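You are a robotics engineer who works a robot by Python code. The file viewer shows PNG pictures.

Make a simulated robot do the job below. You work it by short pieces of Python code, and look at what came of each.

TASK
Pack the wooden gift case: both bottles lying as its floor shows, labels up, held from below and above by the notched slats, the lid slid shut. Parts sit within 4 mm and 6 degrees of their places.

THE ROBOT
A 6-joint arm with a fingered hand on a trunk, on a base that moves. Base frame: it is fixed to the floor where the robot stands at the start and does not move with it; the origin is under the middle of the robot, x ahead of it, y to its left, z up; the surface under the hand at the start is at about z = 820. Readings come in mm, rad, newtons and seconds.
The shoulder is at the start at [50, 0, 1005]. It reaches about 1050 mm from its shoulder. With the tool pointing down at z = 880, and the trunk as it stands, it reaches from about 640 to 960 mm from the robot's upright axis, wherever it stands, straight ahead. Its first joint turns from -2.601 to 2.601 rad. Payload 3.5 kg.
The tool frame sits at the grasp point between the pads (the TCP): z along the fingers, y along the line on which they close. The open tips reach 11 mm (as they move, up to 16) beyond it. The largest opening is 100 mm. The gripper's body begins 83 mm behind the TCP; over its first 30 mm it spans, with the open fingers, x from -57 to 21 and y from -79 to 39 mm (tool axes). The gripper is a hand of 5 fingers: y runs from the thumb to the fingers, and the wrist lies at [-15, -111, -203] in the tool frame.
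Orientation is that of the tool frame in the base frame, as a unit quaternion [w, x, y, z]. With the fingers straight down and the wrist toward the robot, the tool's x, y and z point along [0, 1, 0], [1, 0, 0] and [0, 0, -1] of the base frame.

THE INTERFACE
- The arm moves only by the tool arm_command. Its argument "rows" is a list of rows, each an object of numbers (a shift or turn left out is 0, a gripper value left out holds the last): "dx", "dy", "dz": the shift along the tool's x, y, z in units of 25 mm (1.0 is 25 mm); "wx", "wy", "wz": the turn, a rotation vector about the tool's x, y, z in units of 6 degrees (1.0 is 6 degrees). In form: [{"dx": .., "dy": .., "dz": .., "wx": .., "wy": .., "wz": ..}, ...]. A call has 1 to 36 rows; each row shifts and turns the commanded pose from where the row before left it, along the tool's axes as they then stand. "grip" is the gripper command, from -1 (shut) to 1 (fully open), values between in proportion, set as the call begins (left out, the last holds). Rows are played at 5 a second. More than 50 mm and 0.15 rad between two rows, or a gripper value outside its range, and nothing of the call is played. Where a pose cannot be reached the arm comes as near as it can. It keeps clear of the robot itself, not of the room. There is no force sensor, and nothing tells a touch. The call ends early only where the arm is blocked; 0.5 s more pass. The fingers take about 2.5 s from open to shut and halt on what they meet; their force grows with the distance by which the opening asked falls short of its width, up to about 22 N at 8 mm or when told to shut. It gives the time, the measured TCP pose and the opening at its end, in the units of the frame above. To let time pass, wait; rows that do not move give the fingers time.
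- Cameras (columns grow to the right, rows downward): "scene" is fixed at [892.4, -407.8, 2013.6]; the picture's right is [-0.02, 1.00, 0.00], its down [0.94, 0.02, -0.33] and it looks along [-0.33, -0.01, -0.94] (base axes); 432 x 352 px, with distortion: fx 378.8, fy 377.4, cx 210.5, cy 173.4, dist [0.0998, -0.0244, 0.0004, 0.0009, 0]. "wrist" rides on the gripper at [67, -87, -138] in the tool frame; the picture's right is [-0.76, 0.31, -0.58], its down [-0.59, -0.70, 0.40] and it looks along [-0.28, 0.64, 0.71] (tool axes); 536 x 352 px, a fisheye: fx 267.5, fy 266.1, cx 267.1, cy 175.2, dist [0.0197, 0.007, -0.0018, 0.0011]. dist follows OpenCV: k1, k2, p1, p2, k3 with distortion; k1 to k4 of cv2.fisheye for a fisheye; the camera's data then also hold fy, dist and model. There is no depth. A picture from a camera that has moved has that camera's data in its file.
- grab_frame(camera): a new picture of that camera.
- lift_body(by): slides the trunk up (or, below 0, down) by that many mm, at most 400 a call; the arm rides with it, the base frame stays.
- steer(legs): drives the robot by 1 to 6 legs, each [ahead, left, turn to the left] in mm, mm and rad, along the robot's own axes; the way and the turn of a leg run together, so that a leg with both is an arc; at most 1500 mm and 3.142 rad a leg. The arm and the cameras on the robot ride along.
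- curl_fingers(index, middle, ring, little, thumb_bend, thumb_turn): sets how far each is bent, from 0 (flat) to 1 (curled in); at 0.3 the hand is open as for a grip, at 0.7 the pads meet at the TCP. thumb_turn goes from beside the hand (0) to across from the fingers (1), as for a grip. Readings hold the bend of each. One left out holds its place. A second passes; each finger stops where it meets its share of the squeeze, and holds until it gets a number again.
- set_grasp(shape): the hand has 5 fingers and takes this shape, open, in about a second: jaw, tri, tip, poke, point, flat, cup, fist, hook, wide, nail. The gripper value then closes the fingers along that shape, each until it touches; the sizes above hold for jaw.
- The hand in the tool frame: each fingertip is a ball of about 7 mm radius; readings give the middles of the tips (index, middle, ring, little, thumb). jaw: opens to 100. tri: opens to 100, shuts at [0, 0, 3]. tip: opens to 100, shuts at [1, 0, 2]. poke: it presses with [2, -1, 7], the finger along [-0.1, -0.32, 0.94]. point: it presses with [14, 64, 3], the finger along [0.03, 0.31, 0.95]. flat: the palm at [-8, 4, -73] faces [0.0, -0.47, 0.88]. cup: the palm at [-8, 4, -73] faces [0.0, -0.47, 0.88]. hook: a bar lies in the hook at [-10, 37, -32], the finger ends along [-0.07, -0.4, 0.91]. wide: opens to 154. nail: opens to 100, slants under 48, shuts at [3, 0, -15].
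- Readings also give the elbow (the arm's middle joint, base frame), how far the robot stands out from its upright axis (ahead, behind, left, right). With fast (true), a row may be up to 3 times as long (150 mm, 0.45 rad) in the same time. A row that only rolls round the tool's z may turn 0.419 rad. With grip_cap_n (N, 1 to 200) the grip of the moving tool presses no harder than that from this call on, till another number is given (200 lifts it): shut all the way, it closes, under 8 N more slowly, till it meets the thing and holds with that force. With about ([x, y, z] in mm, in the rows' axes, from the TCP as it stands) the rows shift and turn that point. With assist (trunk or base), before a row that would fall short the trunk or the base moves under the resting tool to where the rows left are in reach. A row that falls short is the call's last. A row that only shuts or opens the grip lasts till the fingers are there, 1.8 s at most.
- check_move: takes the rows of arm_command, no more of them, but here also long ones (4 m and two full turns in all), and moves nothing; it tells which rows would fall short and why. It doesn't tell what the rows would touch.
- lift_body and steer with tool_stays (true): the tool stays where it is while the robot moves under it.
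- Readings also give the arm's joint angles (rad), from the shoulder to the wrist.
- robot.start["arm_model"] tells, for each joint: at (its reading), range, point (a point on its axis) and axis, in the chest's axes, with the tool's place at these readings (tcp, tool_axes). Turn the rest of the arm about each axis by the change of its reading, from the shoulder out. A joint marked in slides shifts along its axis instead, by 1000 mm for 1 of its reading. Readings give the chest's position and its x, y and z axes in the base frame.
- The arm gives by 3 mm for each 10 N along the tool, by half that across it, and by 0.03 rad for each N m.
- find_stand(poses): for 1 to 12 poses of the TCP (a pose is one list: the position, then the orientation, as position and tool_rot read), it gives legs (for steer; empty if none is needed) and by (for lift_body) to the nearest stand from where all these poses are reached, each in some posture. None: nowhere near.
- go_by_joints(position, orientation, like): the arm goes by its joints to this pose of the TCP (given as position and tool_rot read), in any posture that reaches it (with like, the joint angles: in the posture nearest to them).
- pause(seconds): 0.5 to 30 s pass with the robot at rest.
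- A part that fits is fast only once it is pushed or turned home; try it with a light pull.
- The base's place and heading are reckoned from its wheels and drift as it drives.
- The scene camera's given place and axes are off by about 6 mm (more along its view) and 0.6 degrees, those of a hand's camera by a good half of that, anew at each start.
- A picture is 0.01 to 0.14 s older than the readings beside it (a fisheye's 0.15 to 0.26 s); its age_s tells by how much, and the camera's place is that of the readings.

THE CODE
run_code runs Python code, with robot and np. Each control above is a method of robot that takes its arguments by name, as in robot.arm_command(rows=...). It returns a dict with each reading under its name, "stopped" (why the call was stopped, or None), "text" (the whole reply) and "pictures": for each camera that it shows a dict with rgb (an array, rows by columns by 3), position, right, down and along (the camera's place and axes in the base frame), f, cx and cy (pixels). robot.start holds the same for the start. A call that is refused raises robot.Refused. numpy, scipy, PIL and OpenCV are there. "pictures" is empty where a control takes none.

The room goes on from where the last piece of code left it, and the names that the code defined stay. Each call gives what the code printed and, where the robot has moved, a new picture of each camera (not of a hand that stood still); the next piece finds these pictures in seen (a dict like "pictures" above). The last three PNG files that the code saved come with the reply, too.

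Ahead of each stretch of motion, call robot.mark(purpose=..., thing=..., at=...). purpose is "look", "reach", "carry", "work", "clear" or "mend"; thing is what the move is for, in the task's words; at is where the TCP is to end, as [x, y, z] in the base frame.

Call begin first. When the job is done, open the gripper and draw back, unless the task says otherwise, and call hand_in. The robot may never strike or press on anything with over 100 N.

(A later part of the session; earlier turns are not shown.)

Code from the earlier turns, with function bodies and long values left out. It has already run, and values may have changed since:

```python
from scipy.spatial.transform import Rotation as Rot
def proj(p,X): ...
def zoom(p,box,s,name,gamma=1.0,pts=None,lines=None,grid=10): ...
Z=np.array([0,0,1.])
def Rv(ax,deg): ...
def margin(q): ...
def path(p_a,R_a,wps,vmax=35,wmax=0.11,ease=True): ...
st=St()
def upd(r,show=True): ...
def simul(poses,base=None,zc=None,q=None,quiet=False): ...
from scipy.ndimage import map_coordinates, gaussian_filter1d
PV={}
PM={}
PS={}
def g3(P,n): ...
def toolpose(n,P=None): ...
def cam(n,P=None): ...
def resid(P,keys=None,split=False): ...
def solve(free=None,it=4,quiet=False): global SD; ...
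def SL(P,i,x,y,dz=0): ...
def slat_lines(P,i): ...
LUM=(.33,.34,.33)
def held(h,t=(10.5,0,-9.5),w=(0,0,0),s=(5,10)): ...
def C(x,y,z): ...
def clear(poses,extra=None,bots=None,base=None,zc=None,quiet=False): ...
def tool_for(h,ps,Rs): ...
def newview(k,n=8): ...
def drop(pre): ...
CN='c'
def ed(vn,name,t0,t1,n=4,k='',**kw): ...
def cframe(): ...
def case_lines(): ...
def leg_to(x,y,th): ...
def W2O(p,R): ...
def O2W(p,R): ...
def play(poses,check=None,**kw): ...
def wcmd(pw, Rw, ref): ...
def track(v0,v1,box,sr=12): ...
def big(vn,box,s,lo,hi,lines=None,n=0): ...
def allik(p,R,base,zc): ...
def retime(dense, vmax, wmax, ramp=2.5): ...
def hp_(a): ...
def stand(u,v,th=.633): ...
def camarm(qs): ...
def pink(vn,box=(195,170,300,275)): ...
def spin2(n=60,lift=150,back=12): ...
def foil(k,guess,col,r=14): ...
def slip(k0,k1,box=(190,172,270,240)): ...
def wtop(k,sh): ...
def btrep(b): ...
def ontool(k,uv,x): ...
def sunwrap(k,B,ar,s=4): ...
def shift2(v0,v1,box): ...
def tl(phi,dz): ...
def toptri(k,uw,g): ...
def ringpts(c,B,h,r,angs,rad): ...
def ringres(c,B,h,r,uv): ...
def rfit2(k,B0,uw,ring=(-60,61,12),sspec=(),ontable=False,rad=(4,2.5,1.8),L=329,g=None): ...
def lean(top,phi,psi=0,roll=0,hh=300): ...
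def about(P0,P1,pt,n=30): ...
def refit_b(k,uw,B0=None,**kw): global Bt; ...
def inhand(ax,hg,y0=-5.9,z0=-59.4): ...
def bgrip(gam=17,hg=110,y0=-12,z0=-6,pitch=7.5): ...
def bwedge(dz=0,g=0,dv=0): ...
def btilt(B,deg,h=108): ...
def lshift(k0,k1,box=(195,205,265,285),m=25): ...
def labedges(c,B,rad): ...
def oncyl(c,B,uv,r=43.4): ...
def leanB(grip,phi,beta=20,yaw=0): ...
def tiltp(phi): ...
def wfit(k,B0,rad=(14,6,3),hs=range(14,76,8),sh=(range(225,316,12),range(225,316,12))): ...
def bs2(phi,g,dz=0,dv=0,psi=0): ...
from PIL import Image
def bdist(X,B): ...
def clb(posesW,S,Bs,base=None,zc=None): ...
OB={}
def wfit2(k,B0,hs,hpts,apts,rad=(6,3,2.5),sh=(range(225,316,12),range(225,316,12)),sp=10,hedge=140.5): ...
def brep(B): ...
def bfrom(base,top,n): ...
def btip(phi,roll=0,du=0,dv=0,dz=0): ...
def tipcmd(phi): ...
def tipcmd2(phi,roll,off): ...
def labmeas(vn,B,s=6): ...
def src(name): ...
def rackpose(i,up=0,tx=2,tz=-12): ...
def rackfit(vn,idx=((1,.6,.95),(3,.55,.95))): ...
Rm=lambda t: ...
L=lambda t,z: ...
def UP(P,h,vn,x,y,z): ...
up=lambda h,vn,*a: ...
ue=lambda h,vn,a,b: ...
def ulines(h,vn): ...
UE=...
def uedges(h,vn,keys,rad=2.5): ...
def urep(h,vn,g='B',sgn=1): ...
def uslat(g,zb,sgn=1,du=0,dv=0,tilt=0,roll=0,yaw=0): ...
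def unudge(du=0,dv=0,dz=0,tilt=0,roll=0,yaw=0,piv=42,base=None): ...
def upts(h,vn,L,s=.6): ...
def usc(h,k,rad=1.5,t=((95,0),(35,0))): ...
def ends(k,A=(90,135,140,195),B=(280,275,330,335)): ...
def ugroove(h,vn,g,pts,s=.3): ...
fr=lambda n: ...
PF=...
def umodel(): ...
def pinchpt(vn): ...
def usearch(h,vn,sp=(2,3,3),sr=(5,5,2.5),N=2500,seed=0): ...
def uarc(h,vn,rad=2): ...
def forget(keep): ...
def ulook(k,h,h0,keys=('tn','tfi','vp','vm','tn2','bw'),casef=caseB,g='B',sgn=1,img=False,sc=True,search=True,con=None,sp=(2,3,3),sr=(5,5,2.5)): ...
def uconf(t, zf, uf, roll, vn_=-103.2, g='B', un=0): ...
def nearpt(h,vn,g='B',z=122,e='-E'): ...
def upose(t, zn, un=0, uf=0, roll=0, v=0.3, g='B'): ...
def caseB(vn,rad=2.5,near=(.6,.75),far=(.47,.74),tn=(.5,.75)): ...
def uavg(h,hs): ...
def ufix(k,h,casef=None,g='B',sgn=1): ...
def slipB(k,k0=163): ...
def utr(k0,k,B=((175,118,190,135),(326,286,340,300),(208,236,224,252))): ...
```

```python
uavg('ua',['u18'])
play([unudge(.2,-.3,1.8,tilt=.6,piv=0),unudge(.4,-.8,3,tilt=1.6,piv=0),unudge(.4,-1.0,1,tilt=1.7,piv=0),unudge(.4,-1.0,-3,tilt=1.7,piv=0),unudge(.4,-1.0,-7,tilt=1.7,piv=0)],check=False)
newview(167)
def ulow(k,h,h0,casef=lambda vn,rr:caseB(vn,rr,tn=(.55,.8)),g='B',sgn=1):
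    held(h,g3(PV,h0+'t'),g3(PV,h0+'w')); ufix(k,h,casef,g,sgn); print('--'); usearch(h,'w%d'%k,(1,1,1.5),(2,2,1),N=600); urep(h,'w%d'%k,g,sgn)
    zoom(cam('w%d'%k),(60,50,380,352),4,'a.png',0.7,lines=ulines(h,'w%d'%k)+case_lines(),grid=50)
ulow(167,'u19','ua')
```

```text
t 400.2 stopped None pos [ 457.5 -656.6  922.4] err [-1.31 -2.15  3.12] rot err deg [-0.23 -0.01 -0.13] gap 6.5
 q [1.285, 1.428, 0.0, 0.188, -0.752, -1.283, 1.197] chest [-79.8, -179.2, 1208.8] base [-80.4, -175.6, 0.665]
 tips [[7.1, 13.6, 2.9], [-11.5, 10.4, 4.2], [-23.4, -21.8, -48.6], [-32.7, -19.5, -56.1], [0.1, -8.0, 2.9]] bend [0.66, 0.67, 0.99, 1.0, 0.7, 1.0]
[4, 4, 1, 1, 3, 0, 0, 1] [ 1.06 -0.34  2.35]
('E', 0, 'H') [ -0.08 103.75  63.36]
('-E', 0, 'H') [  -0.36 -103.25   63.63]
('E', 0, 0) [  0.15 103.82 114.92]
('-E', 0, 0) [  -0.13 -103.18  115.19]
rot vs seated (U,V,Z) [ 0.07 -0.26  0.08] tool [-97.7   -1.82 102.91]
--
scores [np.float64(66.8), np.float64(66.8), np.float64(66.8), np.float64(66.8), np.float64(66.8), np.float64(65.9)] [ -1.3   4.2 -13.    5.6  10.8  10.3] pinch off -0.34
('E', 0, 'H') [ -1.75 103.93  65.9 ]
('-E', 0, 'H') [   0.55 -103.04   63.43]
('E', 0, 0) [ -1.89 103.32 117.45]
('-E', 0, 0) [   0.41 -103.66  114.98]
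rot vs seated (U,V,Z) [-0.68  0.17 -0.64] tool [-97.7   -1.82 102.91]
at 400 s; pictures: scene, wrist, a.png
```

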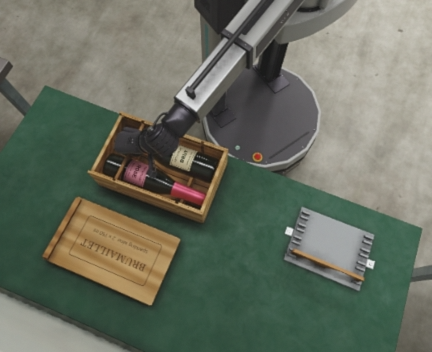

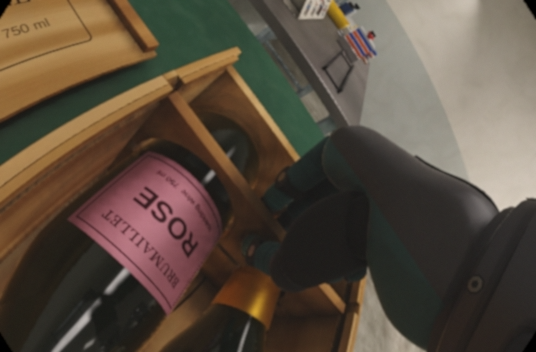

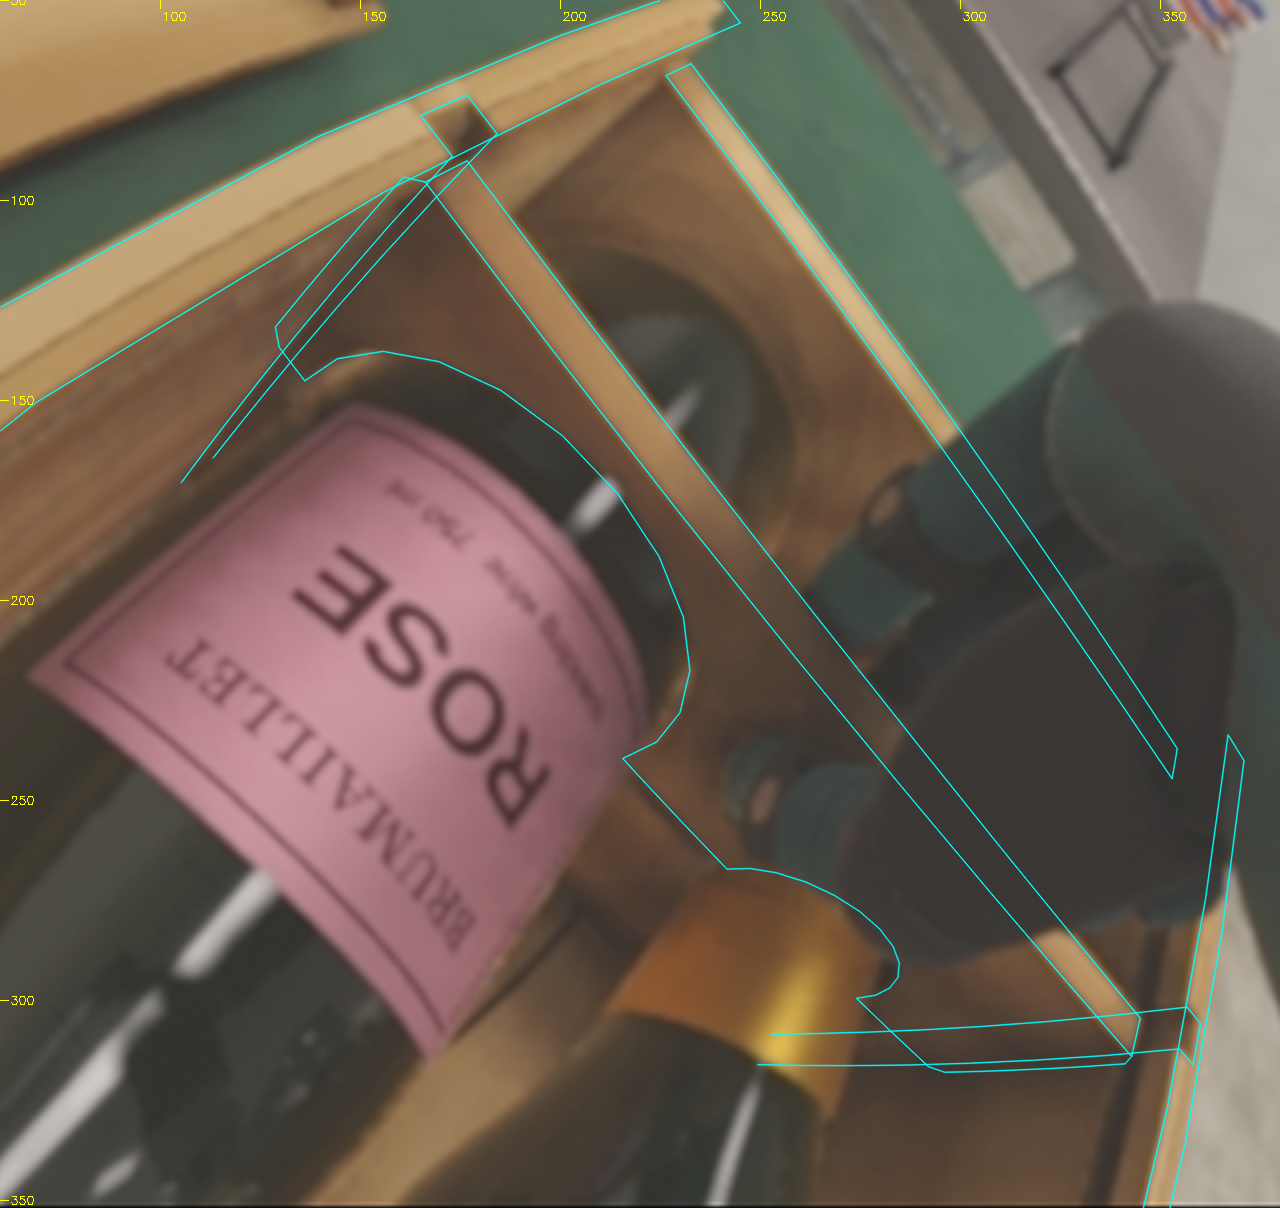

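```python
def ucon(k,h,g='B',sgn=1,keys=('tn','tfi','tn2','tf3'),ub=(-.2,-.7)):
    vn='w%d'%k; drop(h); pp=pinchpt(vn); n=CN
    def f(P):
        o,U,V=cframe(); X=np.array([(UP(P,h,vn,*q)-o) for q in (('E',0,4),('E',0,47),('-E',0,4),('-E',0,47))])
        return np.r_[(X@U-P['c_'+g]-[ub[0],ub[0],ub[1],ub[1]])/.35,((X@V).mean()-.1)/.4]
    OB[h+'in']=('f',None,f,None,1)
    for rr in (3,2):
        solve(lambda n:n.startswith((h+'t',h+'w')),quiet=True,it=2); nn=(uedges(h,vn,keys,rr),usc(h,k))
    solve(lambda n:n.startswith((h+'t',h+'w')),quiet=True,it=2); print(nn,[(kk,np.sqrt(np.mean(r**2)).round(1)) for kk,r in resid(PV,[x for x in OB if x.startswith(h)],True).items()],g3(PV,h+'t'),g3(PV,h+'w')); urep(h,vn,g,sgn)
UE['tf3']=(((-78,1,0),(-96,1,0)),2,LUM)
ucon(167,'u19')
a=big('w167',(120,65,200,165),8,10,170); b=big('w167',(120,65,200,165),8,10,170,ulines('u19','w167')); Image.fromarray(np.hstack([a,b])).save('a.png')
a=big('w167',(290,265,370,345),8,10,170); b=big('w167',(290,265,370,345),8,10,170,ulines('u19','w167')); Image.fromarray(np.hstack([a,b])).save('b.png')
a=big('s167',(100,145,135,185),16,0,220); b=big('s167',(100,145,135,185),16,0,220,ulines('u19','w167')); Image.fromarray(np.hstack([a,b])).save('tmp.png')
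```

```text
({'tn': 3, 'tfi': 3, 'tn2': 2, 'tf3': 2}, 3) [('u19in', np.float64(0.1)), ('u19w167tn2', np.float64(0.3)), ('u19w167tf3', np.float64(0.3)), ('u19s167tf', np.float64(0.4)), ('u19w167tn', np.float64(0.2)), ('u19w167tfi', np.float64(0.1))] [ -1.67   3.83 -13.49] [ 5.26 11.53  9.58]
('E', 0, 'H') [ -0.2  104.23  67.81]
('-E', 0, 'H') [  -0.71 -102.7    62.59]
('E', 0, 0) [ -0.16 102.93 119.36]
('-E', 0, 0) [  -0.67 -104.01  114.13]
rot vs seated (U,V,Z) [-1.45 -0.04  0.14] tool [-97.7   -1.82 102.91]
at 400 s; pictures: a.png, b.png, tmp.png
```

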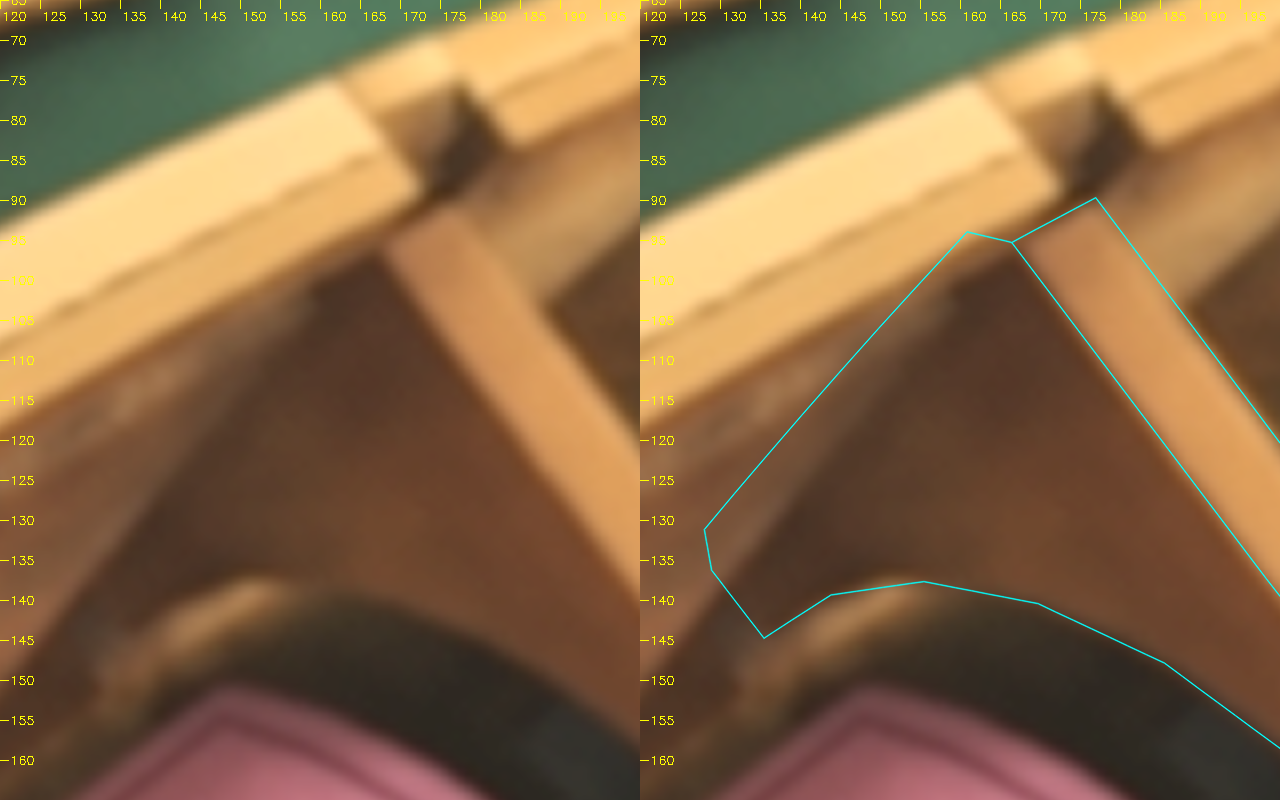

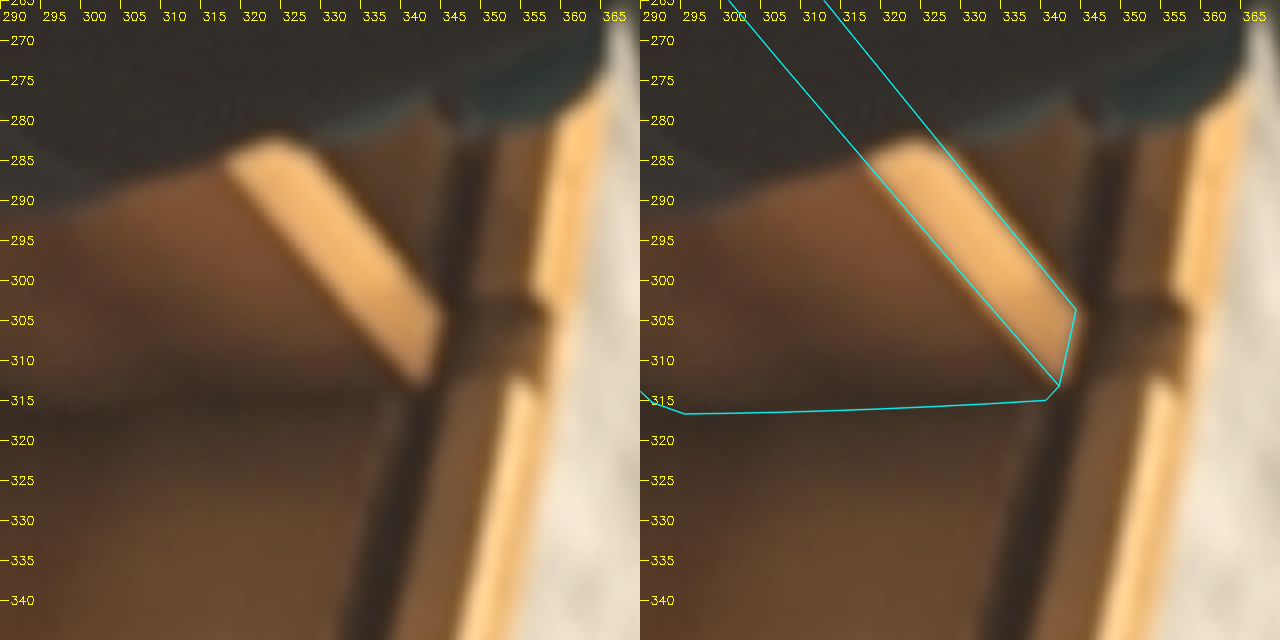

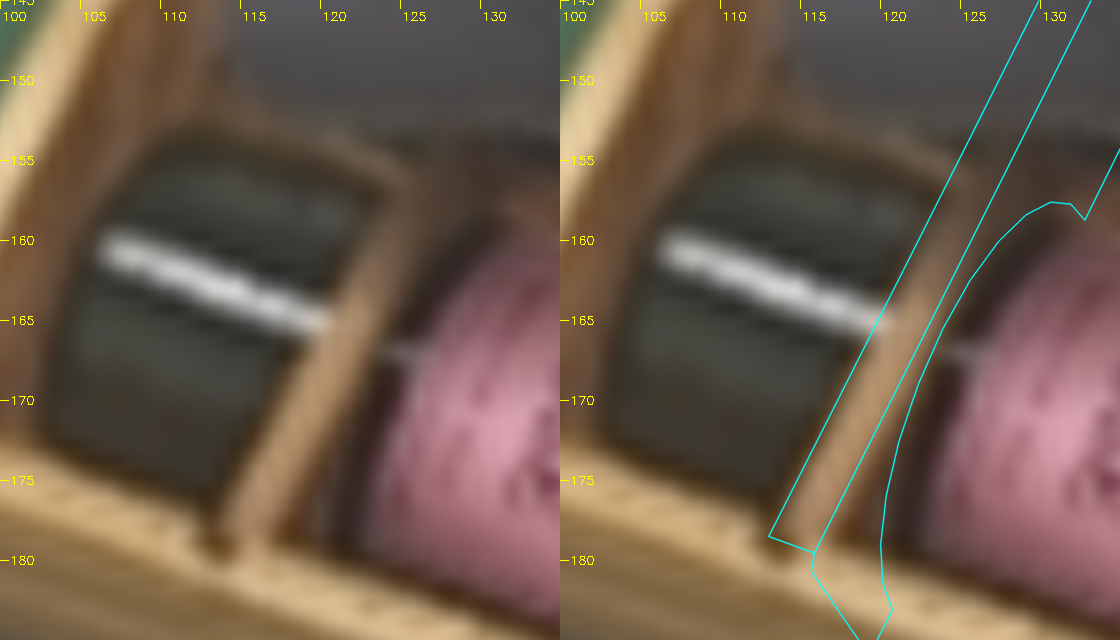

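```python
robot.mark(purpose='work',thing='upper notched slat',at=W2O(C(PV['c_B']+19,45,120),np.eye(3))[0].tolist())
upd(robot.curl_fingers(index=.6,middle=.6,ring=1,little=1,thumb_bend=.6,thumb_turn=1))
newview(168); held('u20',g3(PV,'u19t'),g3(PV,'u19w')); ufix(168,'u20',lambda vn,rr:caseB(vn,rr,tn=(.55,.8)))
print(shift2('s167','s168',(112,160,128,180)))
zoom(cam('w168'),(60,50,380,352),4,'a.png',0.7,lines=ulines('u20','w168')+case_lines(),grid=50);
```

```text
t 401.5 stopped None pos [ 456.6 -655.6  921.4] err [-2.21 -1.15  2.12] rot err deg [-0.09  0.08 -0.02] gap 30.2
 q [1.285, 1.426, 0.0, 0.187, -0.752, -1.283, 1.197] chest [-79.7, -178.9, 1208.8] base [-80.5, -175.6, 0.665]
 tips [[5.5, 24.3, 5.1], [-10.4, 18.6, 4.2], [-23.4, -21.8, -48.6], [-32.7, -19.5, -56.1], [-0.2, -21.3, 2.6]] bend [0.54, 0.6, 0.99, 1.0, 0.59, 1.0]
[4, 4, 1, 1, 3, 0, 0, 1] [0.65 0.17 0.27]
('E', 0, 'H') [  1.23 103.41  64.88]
('-E', 0, 'H') [   0.25 -103.53   60.07]
('E', 0, 0) [  1.21 102.21 116.43]
('-E', 0, 0) [   0.23 -104.73  111.62]
rot vs seated (U,V,Z) [-1.33  0.02  0.27] tool [-96.56  -2.58 100.2 ]
(array([0.3, 0.1]), 0.952)
at 401 s; pictures: scene, wrist, a.png
```

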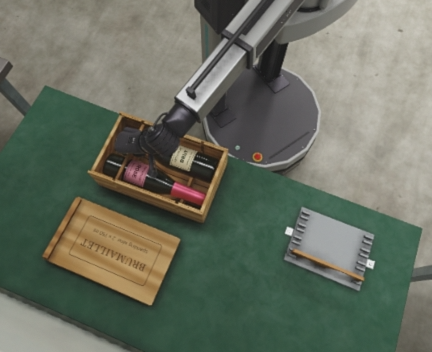

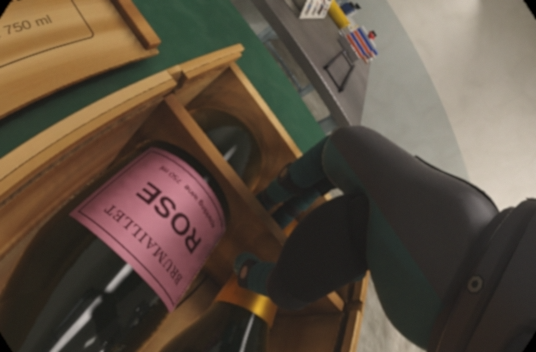

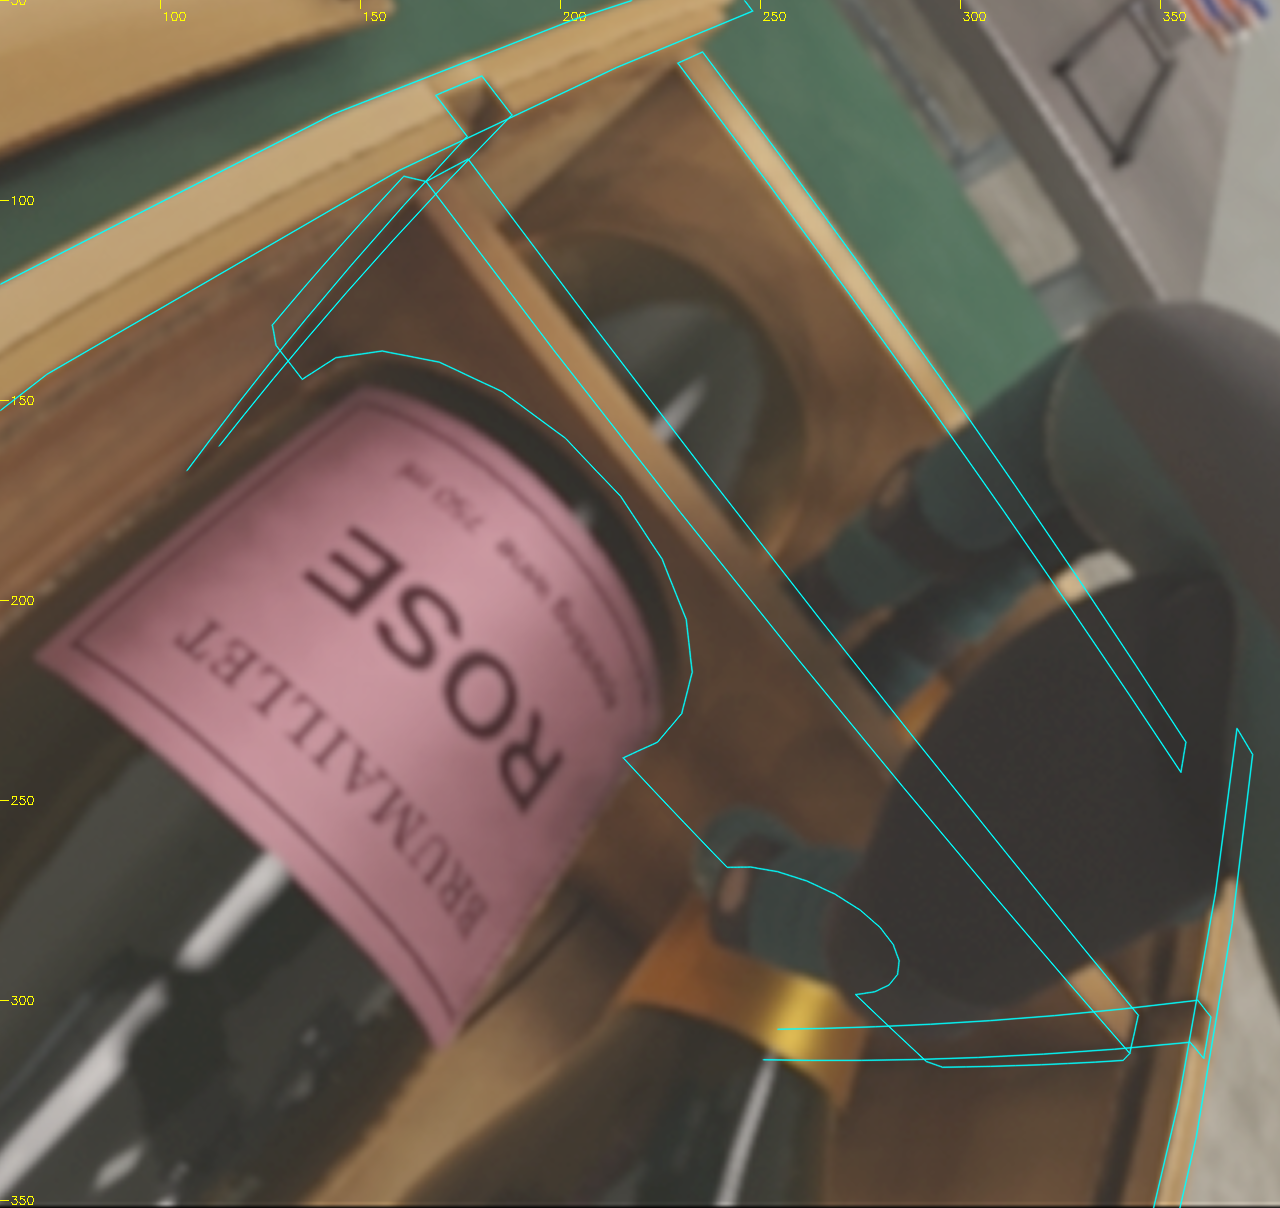

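```python
vn='w168'
def caseB2(vn,rad=2.5):
    n=caseB(vn,rad,near=(.66,.75),far=(.55,.74),tn=(.62,.82))
    n+=[len(ed(vn,'far',.83,.97,3,k='2',rad=rad,ch=(1,0,-1))),len(ed(vn,'endm',.08,.4,4,rad=rad,ch=(1,0,-1))),len(ed(vn,'endmi',.08,.4,4,rad=rad))]
    return n
ufix(168,'u20',caseB2)
p,R=uslat('B',58.5); tp,tR=toolpose(vn); held('u20',tR.T@(p-tp),np.degrees(Rot.from_matrix(tR.T@R).as_rotvec()))
UE['tn2']=(((-88,-1,0),(-99,-1,0)),2,LUM); UE['tf3']=(((-88,1,0),(-98,1,0)),2,LUM)
ucon(168,'u20')
a=big(vn,(120,60,200,160),8,10,170); b=big(vn,(120,60,200,160),8,10,170,ulines('u20',vn)+case_lines()); Image.fromarray(np.hstack([a,b])).save('a.png')
a=big(vn,(300,270,375,345),8,10,170); b=big(vn,(300,270,375,345),8,10,170,ulines('u20',vn)+case_lines()); Image.fromarray(np.hstack([a,b])).save('b.png')
a=big('s168',(100,145,135,185),16,0,220); b=big('s168',(100,145,135,185),16,0,220,ulines('u20',vn)); Image.fromarray(np.hstack([a,b])).save('tmp.png')
```

```text
[5, 5, 2, 2, 3, 0, 0, 1, 3, 4, 4] [0.66 0.29 0.29]
('E', 0, 'H') [  1.33 103.38  64.9 ]
('-E', 0, 'H') [   0.39 -103.56   60.1 ]
('E', 0, 0) [  1.29 102.19 116.44]
('-E', 0, 0) [   0.35 -104.76  111.64]
rot vs seated (U,V,Z) [-1.33  0.04  0.26] tool [-96.45  -2.61 100.22]
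({'tn': 5, 'tfi': 3, 'tn2': 2, 'tf3': 2}, 3) [('u20in', np.float64(0.0)), ('u20w168tn', np.float64(0.2)), ('u20w168tfi', np.float64(0.2)), ('u20w168tn2', np.float64(0.2)), ('u20w168tf3', np.float64(0.3)), ('u20s168tf', np.float64(0.2))] [ -0.     5.12 -10.72] [ 5.36 10.2   9.65]
('E', 0, 'H') [ -0.2  103.6   59.57]
('-E', 0, 'H') [  -0.69 -103.4    59.56]
('E', 0, 0) [ -0.22 103.6  111.13]
('-E', 0, 0) [  -0.71 -103.4   111.11]
rot vs seated (U,V,Z) [-0.    0.02  0.13] tool [-96.45  -2.61 100.22]
at 401 s; pictures: a.png, b.png, tmp.png
```

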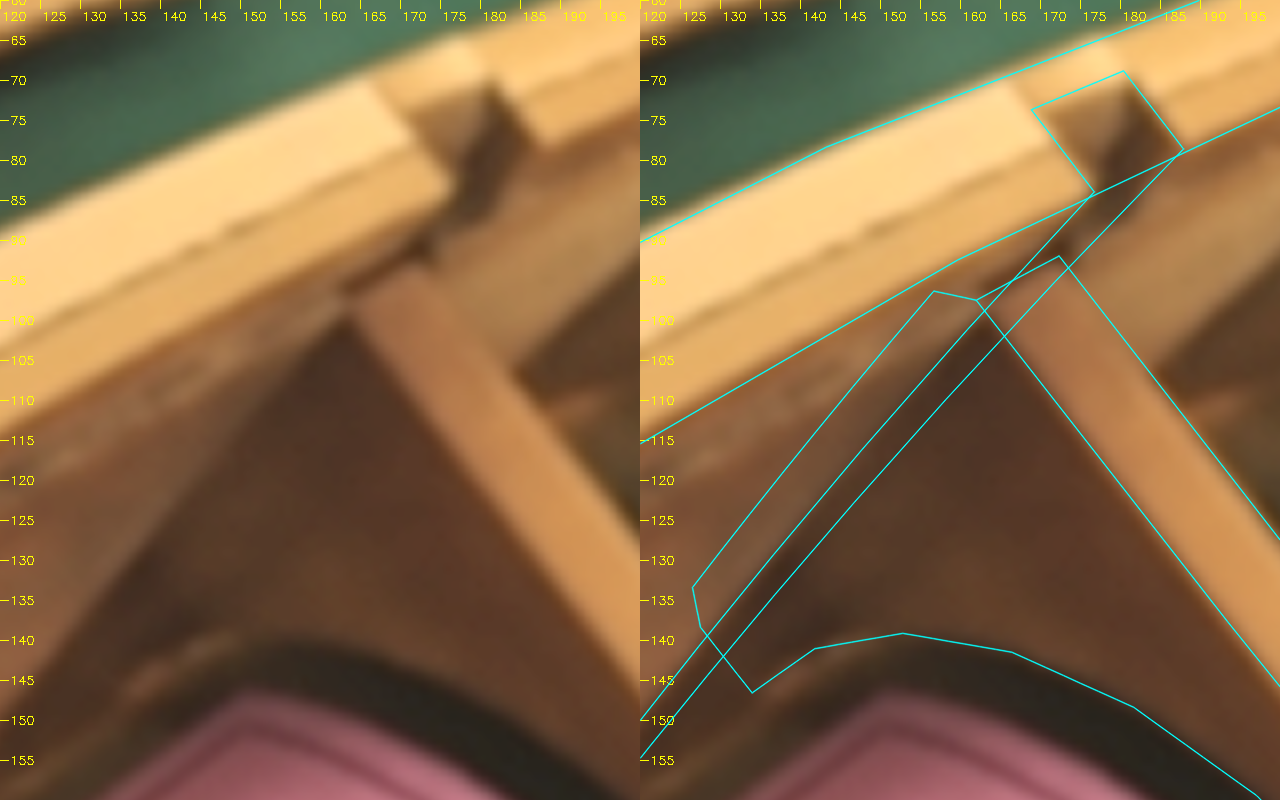

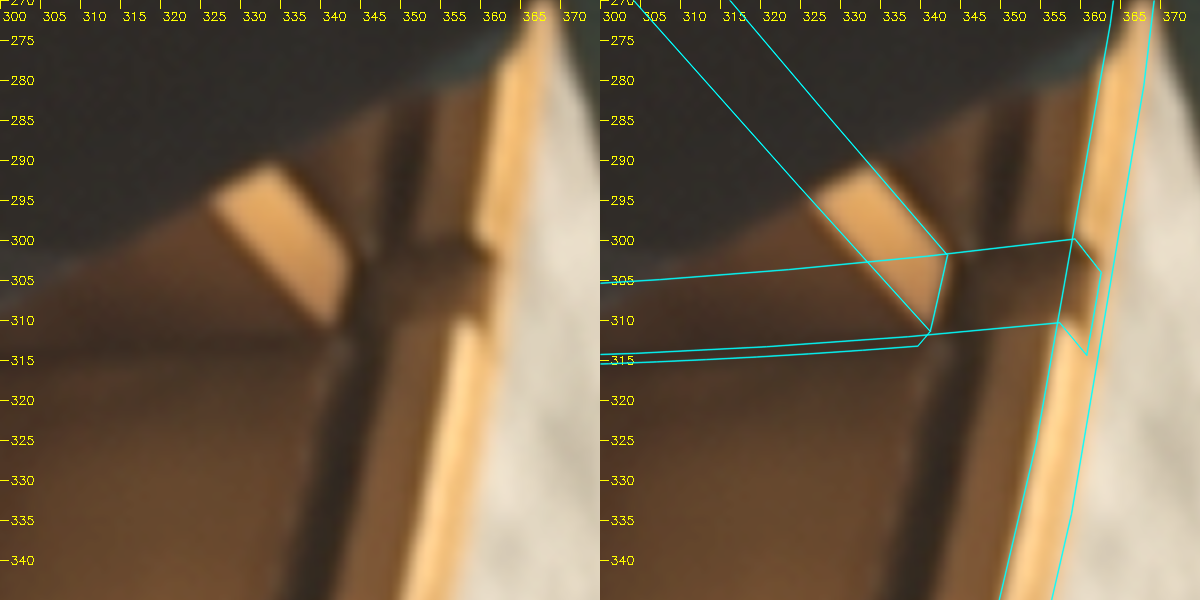

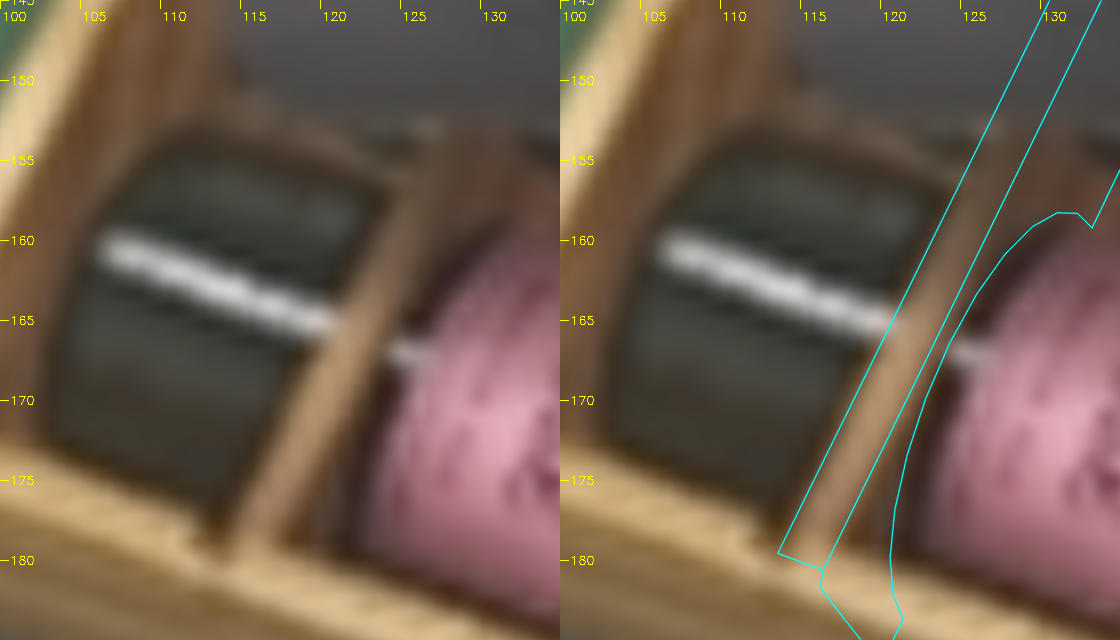

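```python
c=cam('w168'); im=c['rgb'].astype(float).mean(2)
def zprof(c,v,us,zs):
    im=c['rgb'].astype(float).mean(2); return np.array([map_coordinates(im,proj(c,np.array([C(u,v,z) for u in us]))[:,::-1].T,order=1).mean() for z in zs])
zs=np.arange(100,128,.5)
for nm,v,us in (('near +u',-99.7,np.arange(-88,-70,2.)),('near -u',-99.7,np.arange(-122,-110,2.)),('far +u',99.7,np.arange(-88,-66,2.)),('far -u',99.7,np.arange(-140,-112,2.))):
    p=zprof(c,v,us,zs); g=gaussian_filter1d(p,1,order=1); print(nm,p[::2].round().astype(int).tolist(),'min grad at',zs[np.argmin(np.where(zs<116,g,0))],'max at',zs[np.argmax(np.where((zs>113)&(zs<122),g,0))])
```

```text
near +u [42, 42, 42, 42, 42, 42, 42, 42, 42, 42, 41, 42, 42, 37, 32, 29, 27, 27, 30, 39, 48, 52, 52, 51, 50, 57, 88, 123] min grad at 113.5 max at 119.0
near -u [68, 63, 57, 50, 45, 39, 36, 36, 38, 40, 42, 43, 42, 38, 33, 30, 28, 27, 30, 37, 45, 48, 47, 47, 47, 56, 82, 110] min grad at 102.0 max at 119.0
far +u [52, 51, 51, 51, 50, 50, 50, 51, 52, 53, 55, 58, 60, 62, 64, 64, 64, 64, 63, 64, 64, 65, 65, 66, 67, 72, 81, 91] min grad at 102.0 max at 113.5
far -u [80, 80, 80, 80, 79, 79, 78, 78, 77, 77, 76, 75, 75, 73, 72, 70, 69, 68, 67, 67, 67, 68, 69, 72, 76, 81, 88, 96] min grad at 114.5 max at 121.5
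at 401 s; pictures: none, as the robot has not moved
```

```python
o,U,V=cframe()
off_r=st.cp*0+ (PV['w143tx'],PV['w143ty'],0)
Pr3=W2O(*rackpose(3,36,tx=2,tz=-12.5)); Pr3=(Pr3[0]+np.array([-1.5,2.6,-1.2]),Rv(Z,.3)@Pr3[1])
Rm=lambda t:Rot.from_rotvec(t*Rot.from_matrix(Pr3[1]@st.cR.T).as_rotvec()).as_matrix()@st.cR
L=lambda t,z:np.r_[(st.cp*(1-t)+Pr3[0]*t)[:2],z]
wps=[(st.cp+Z*22,st.cR),(L(.02,982),Rm(.03)),(L(.2,1005),Rm(.25)),(L(.6,990),Rm(.72)),(L(.95,Pr3[0][2]+18),Rm(.99)),Pr3]
dense=[(st.cp,st.cR)]+path(st.cp,st.cR,wps,2,.006,ease=False)
dist=np.r_[0,np.cumsum(np.linalg.norm(np.diff([d[0] for d in dense],axis=0),axis=1))]
ps=retime(dense,np.interp(dist,[0,20,70,140,dist[-1]-90,dist[-1]],[10,14,30,45,45,18]),.12,2.5); qs=simul(ps); print(camarm(qs).min())
clear([O2W(*p) for p in ps[3:]],PF,bots={})
robot.mark(purpose='clear',thing='upper notched slat',at=wps[1][0].tolist())
robot.mark(purpose='reach',thing='upper notched slat',at=(Pr3[0]-36*Z).tolist())
play(ps)
newview(169); forget(['none'])
for k in 'xy': PS['w169t'+k]=3; PM['w169t'+k]+=PV['w143t'+k]*.8; PV['w169t'+k]=PM['w169t'+k]
PS['w169wz']=.4
rackfit('w169',((3,.55,.95),)); tp,tR=toolpose('w169'); print(tR.T@(SL(PV,3,0.,0)-tp),np.degrees(Rot.from_matrix(tR.T@rackpose(3)[1]).as_rotvec()))
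zoom(cam('w169'),(0,70,350,352),3.4,'a.png',0.7,lines=slat_lines(PV,3),grid=50);
zoom(cam('s169'),(80,105,235,230),8,'b.png',gamma=.7,grid=20);
```

```text
n 27 min margins [1.28 0.76 9.   0.41 2.12 0.68 1.81] min|q6| 0.88 end q [ 0.51  1.42  0.    0.23 -0.39 -0.88  0.67] max step [0.05 0.03 0.   0.02 0.03 0.03 0.05]
49.38139816819472
{'hand/rack': (66.0, 23, 8), 'held/case': (40.9, 10, 0), 'held/rack': (13.0, 23, 2)}
t 407.8 stopped None pos [756.4 -58.  902.3] err [-5.1  -1.32  0.7 ] rot err deg [ 0.1  -0.07 -0.02] gap 30.0
 q [0.499, 1.421, 0.0, 0.223, -0.393, -0.876, 0.677] chest [-79.8, -178.2, 1209.1] base [-80.5, -175.6, 0.665]
 tips [[5.9, 22.3, 4.9], [-10.4, 18.6, 4.2], [-23.4, -21.8, -48.6], [-32.7, -19.5, -56.1], [-0.2, -21.3, 2.6]] bend [0.55, 0.6, 0.99, 1.0, 0.59, 1.0]
w169tx=6.33±1.12  w169wx=0.01±0.12  w169ty=-0.67±2.82  w169wy=-0.00±0.12  w169tz=-0.17±0.78  w169wz=-0.15±0.26
[ 1.08  0.07 22.42] [ 0.04 -0.05  0.11]
at 408 s; pictures: scene, wrist, a.png, b.png
```

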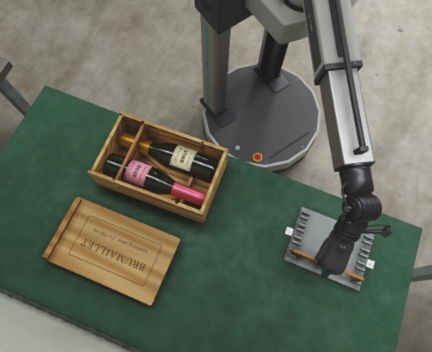

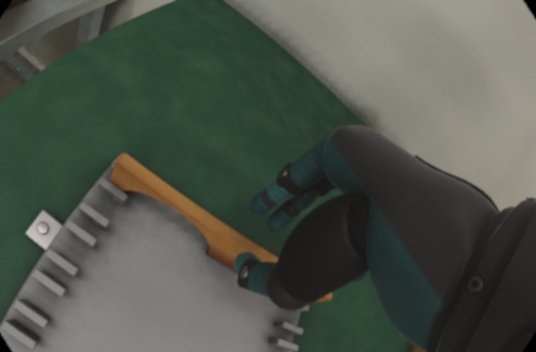

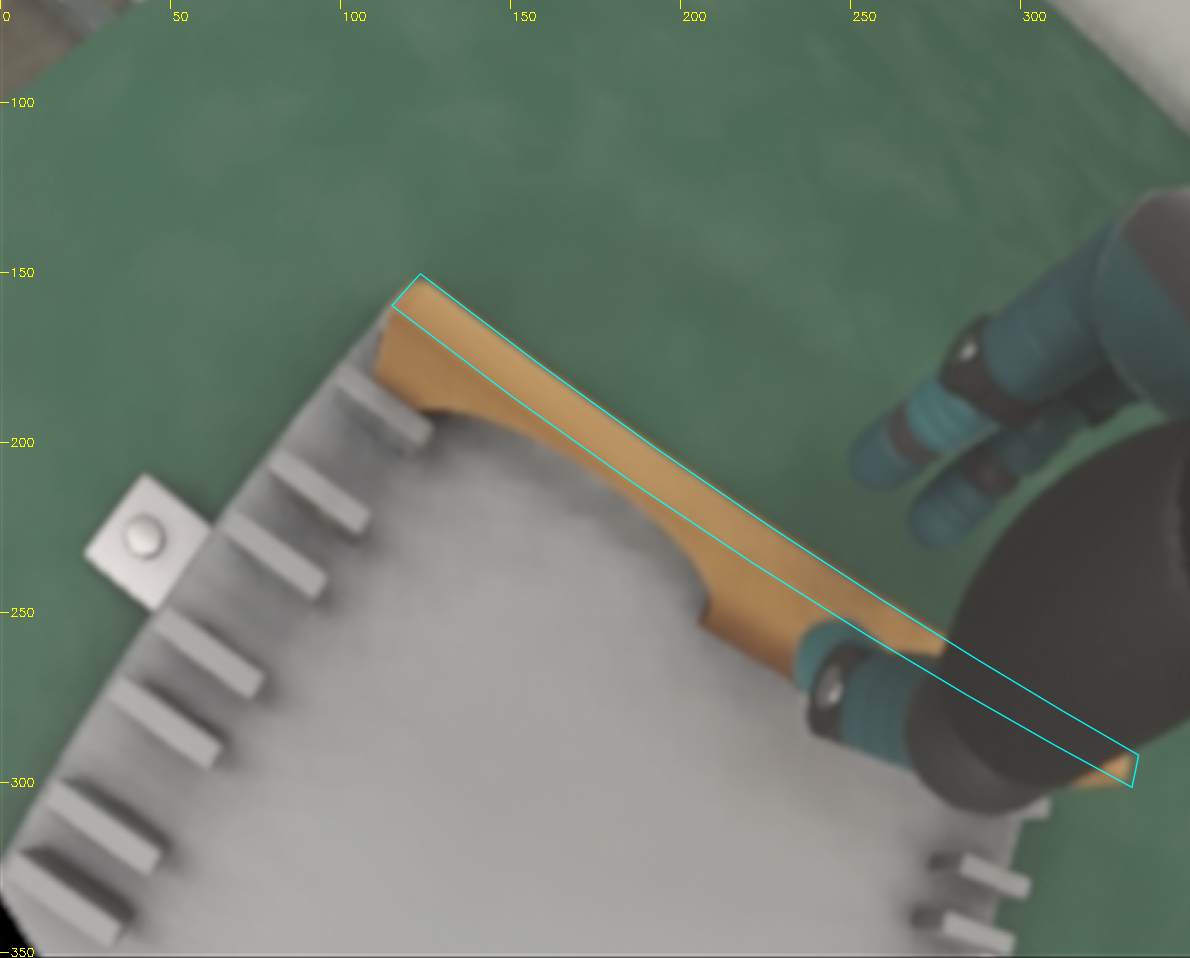

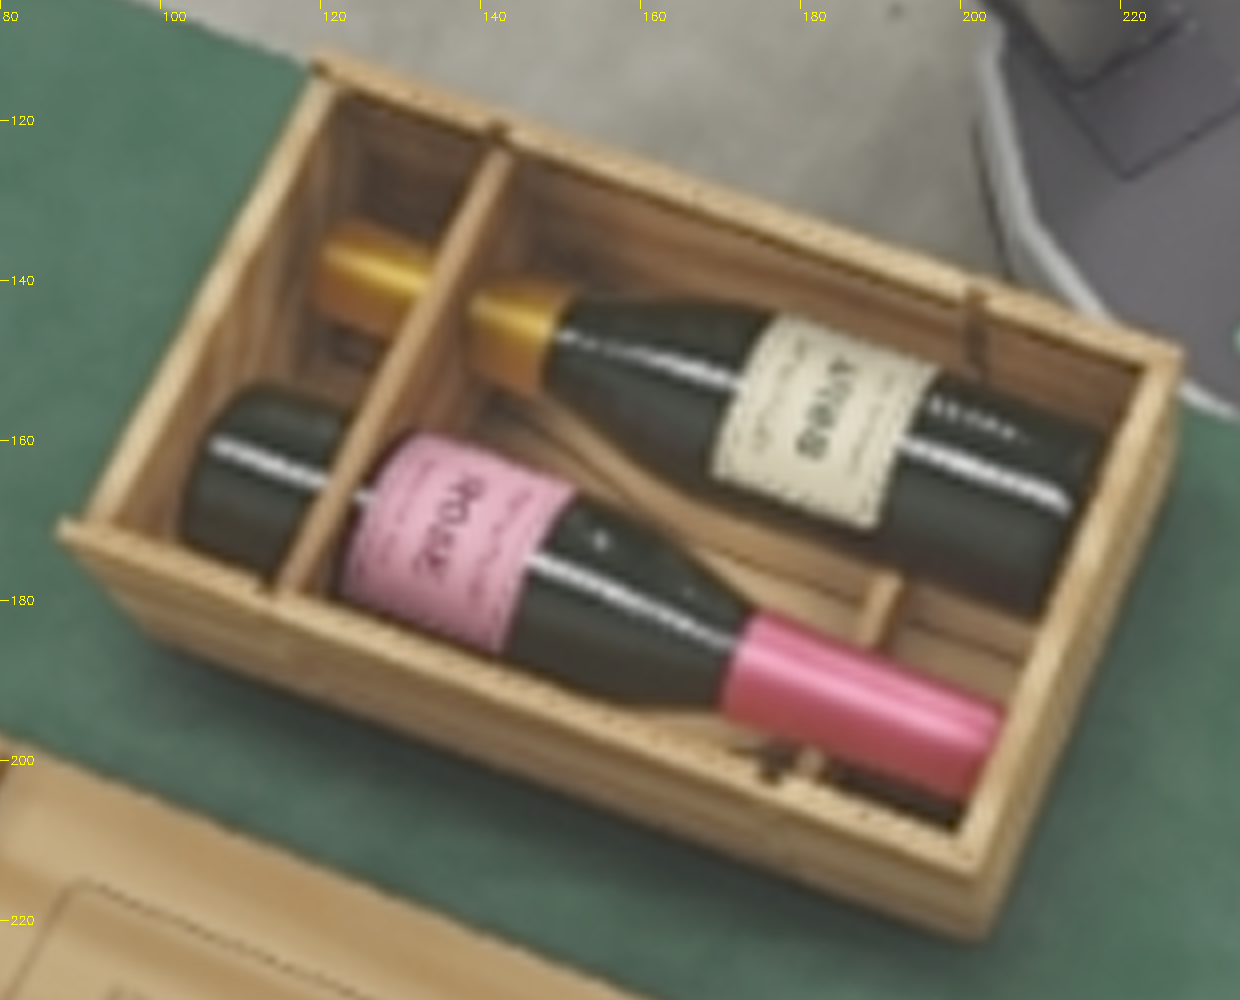

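```python
Pg=wcmd(*rackpose(3,0,tx=1.5,tz=-12.5),'w169'); print(Pg[0]-st.cp)
ps=retime([(st.cp,st.cR)]+path(st.cp,st.cR,[(Pg[0]+Z*20,Pg[1]),Pg],1,.01,ease=False),11,.05,1.5)
play(ps,check=False)
upd(robot.curl_fingers(index=.7,middle=.7,ring=1,little=1,thumb_bend=.7,thumb_turn=1))
newview(170)
held('v1',(1.5,-.5,-12),(0,0,0)); usearch('v1','w170',(1.5,1.5,1.5),(2,1.5,1.5),N=600)
zoom(cam('w170'),(30,70,380,352),3.4,'a.png',0.7,lines=ulines('v1','w170'),grid=50);
SA=stand(-280,-520,.665); print(SA,leg_to(*SA))
PA=W2O(*tool_for('v1',*uslat('A',150,-1)))
for q in allik(*PA,SA,1209): print(q,margin(q).min(),camarm([q]))
```

```text
[  0.43  -0.59 -34.92]
t 409.3 stopped None pos [756.9 -57.  867.8] err [-5.02  0.28  1.12] rot err deg [ 0.13 -0.12  0.09] gap 30.0
 q [0.501, 1.372, 0.0, 0.23, -0.408, -0.833, 0.702] chest [-79.8, -178.2, 1209.1] base [-80.5, -175.6, 0.665]
 tips [[5.9, 22.3, 4.9], [-10.4, 18.6, 4.2], [-23.4, -21.8, -48.6], [-32.7, -19.5, -56.1], [-0.2, -21.3, 2.6]] bend [0.55, 0.6, 0.99, 1.0, 0.59, 1.0]
t 410.5 stopped None pos [757.1 -57.2 867.9] err [-4.82  0.08  1.22] rot err deg [ 0.13 -0.12  0.09] gap 5.2
 q [0.501, 1.372, 0.0, 0.23, -0.408, -0.831, 0.7] chest [-79.8, -178.2, 1209.1] base [-80.4, -175.6, 0.665]
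 tips [[6.1, 8.0, 2.1], [-11.2, 9.1, 4.9], [-23.4, -21.8, -48.6], [-32.7, -19.5, -56.1], [0.6, -11.2, 4.3]] bend [0.7, 0.68, 0.99, 1.0, 0.69, 1.0]
scores [np.float64(72.7), np.float64(72.7), np.float64(72.7), np.float64(72.7), np.float64(72.7), np.float64(72.6)] [  2.5  -2.1 -12.   -2.8   0.3  -0.3] pinch off -0.1
(np.float64(-90.13633468123837), np.float64(-671.4186316374023), 0.665) [-313.6111000148966, -384.1601093805259, 0.0]
[ 0.54  1.59  0.    0.08  0.55 -1.34 -1.19] 0.32384650323172554 [19.94]
[ 0.54  1.59  0.    0.08 -2.6   1.34  1.95] 0.26623983299675347 [19.94]
at 410 s; pictures: scene, wrist, a.png
```

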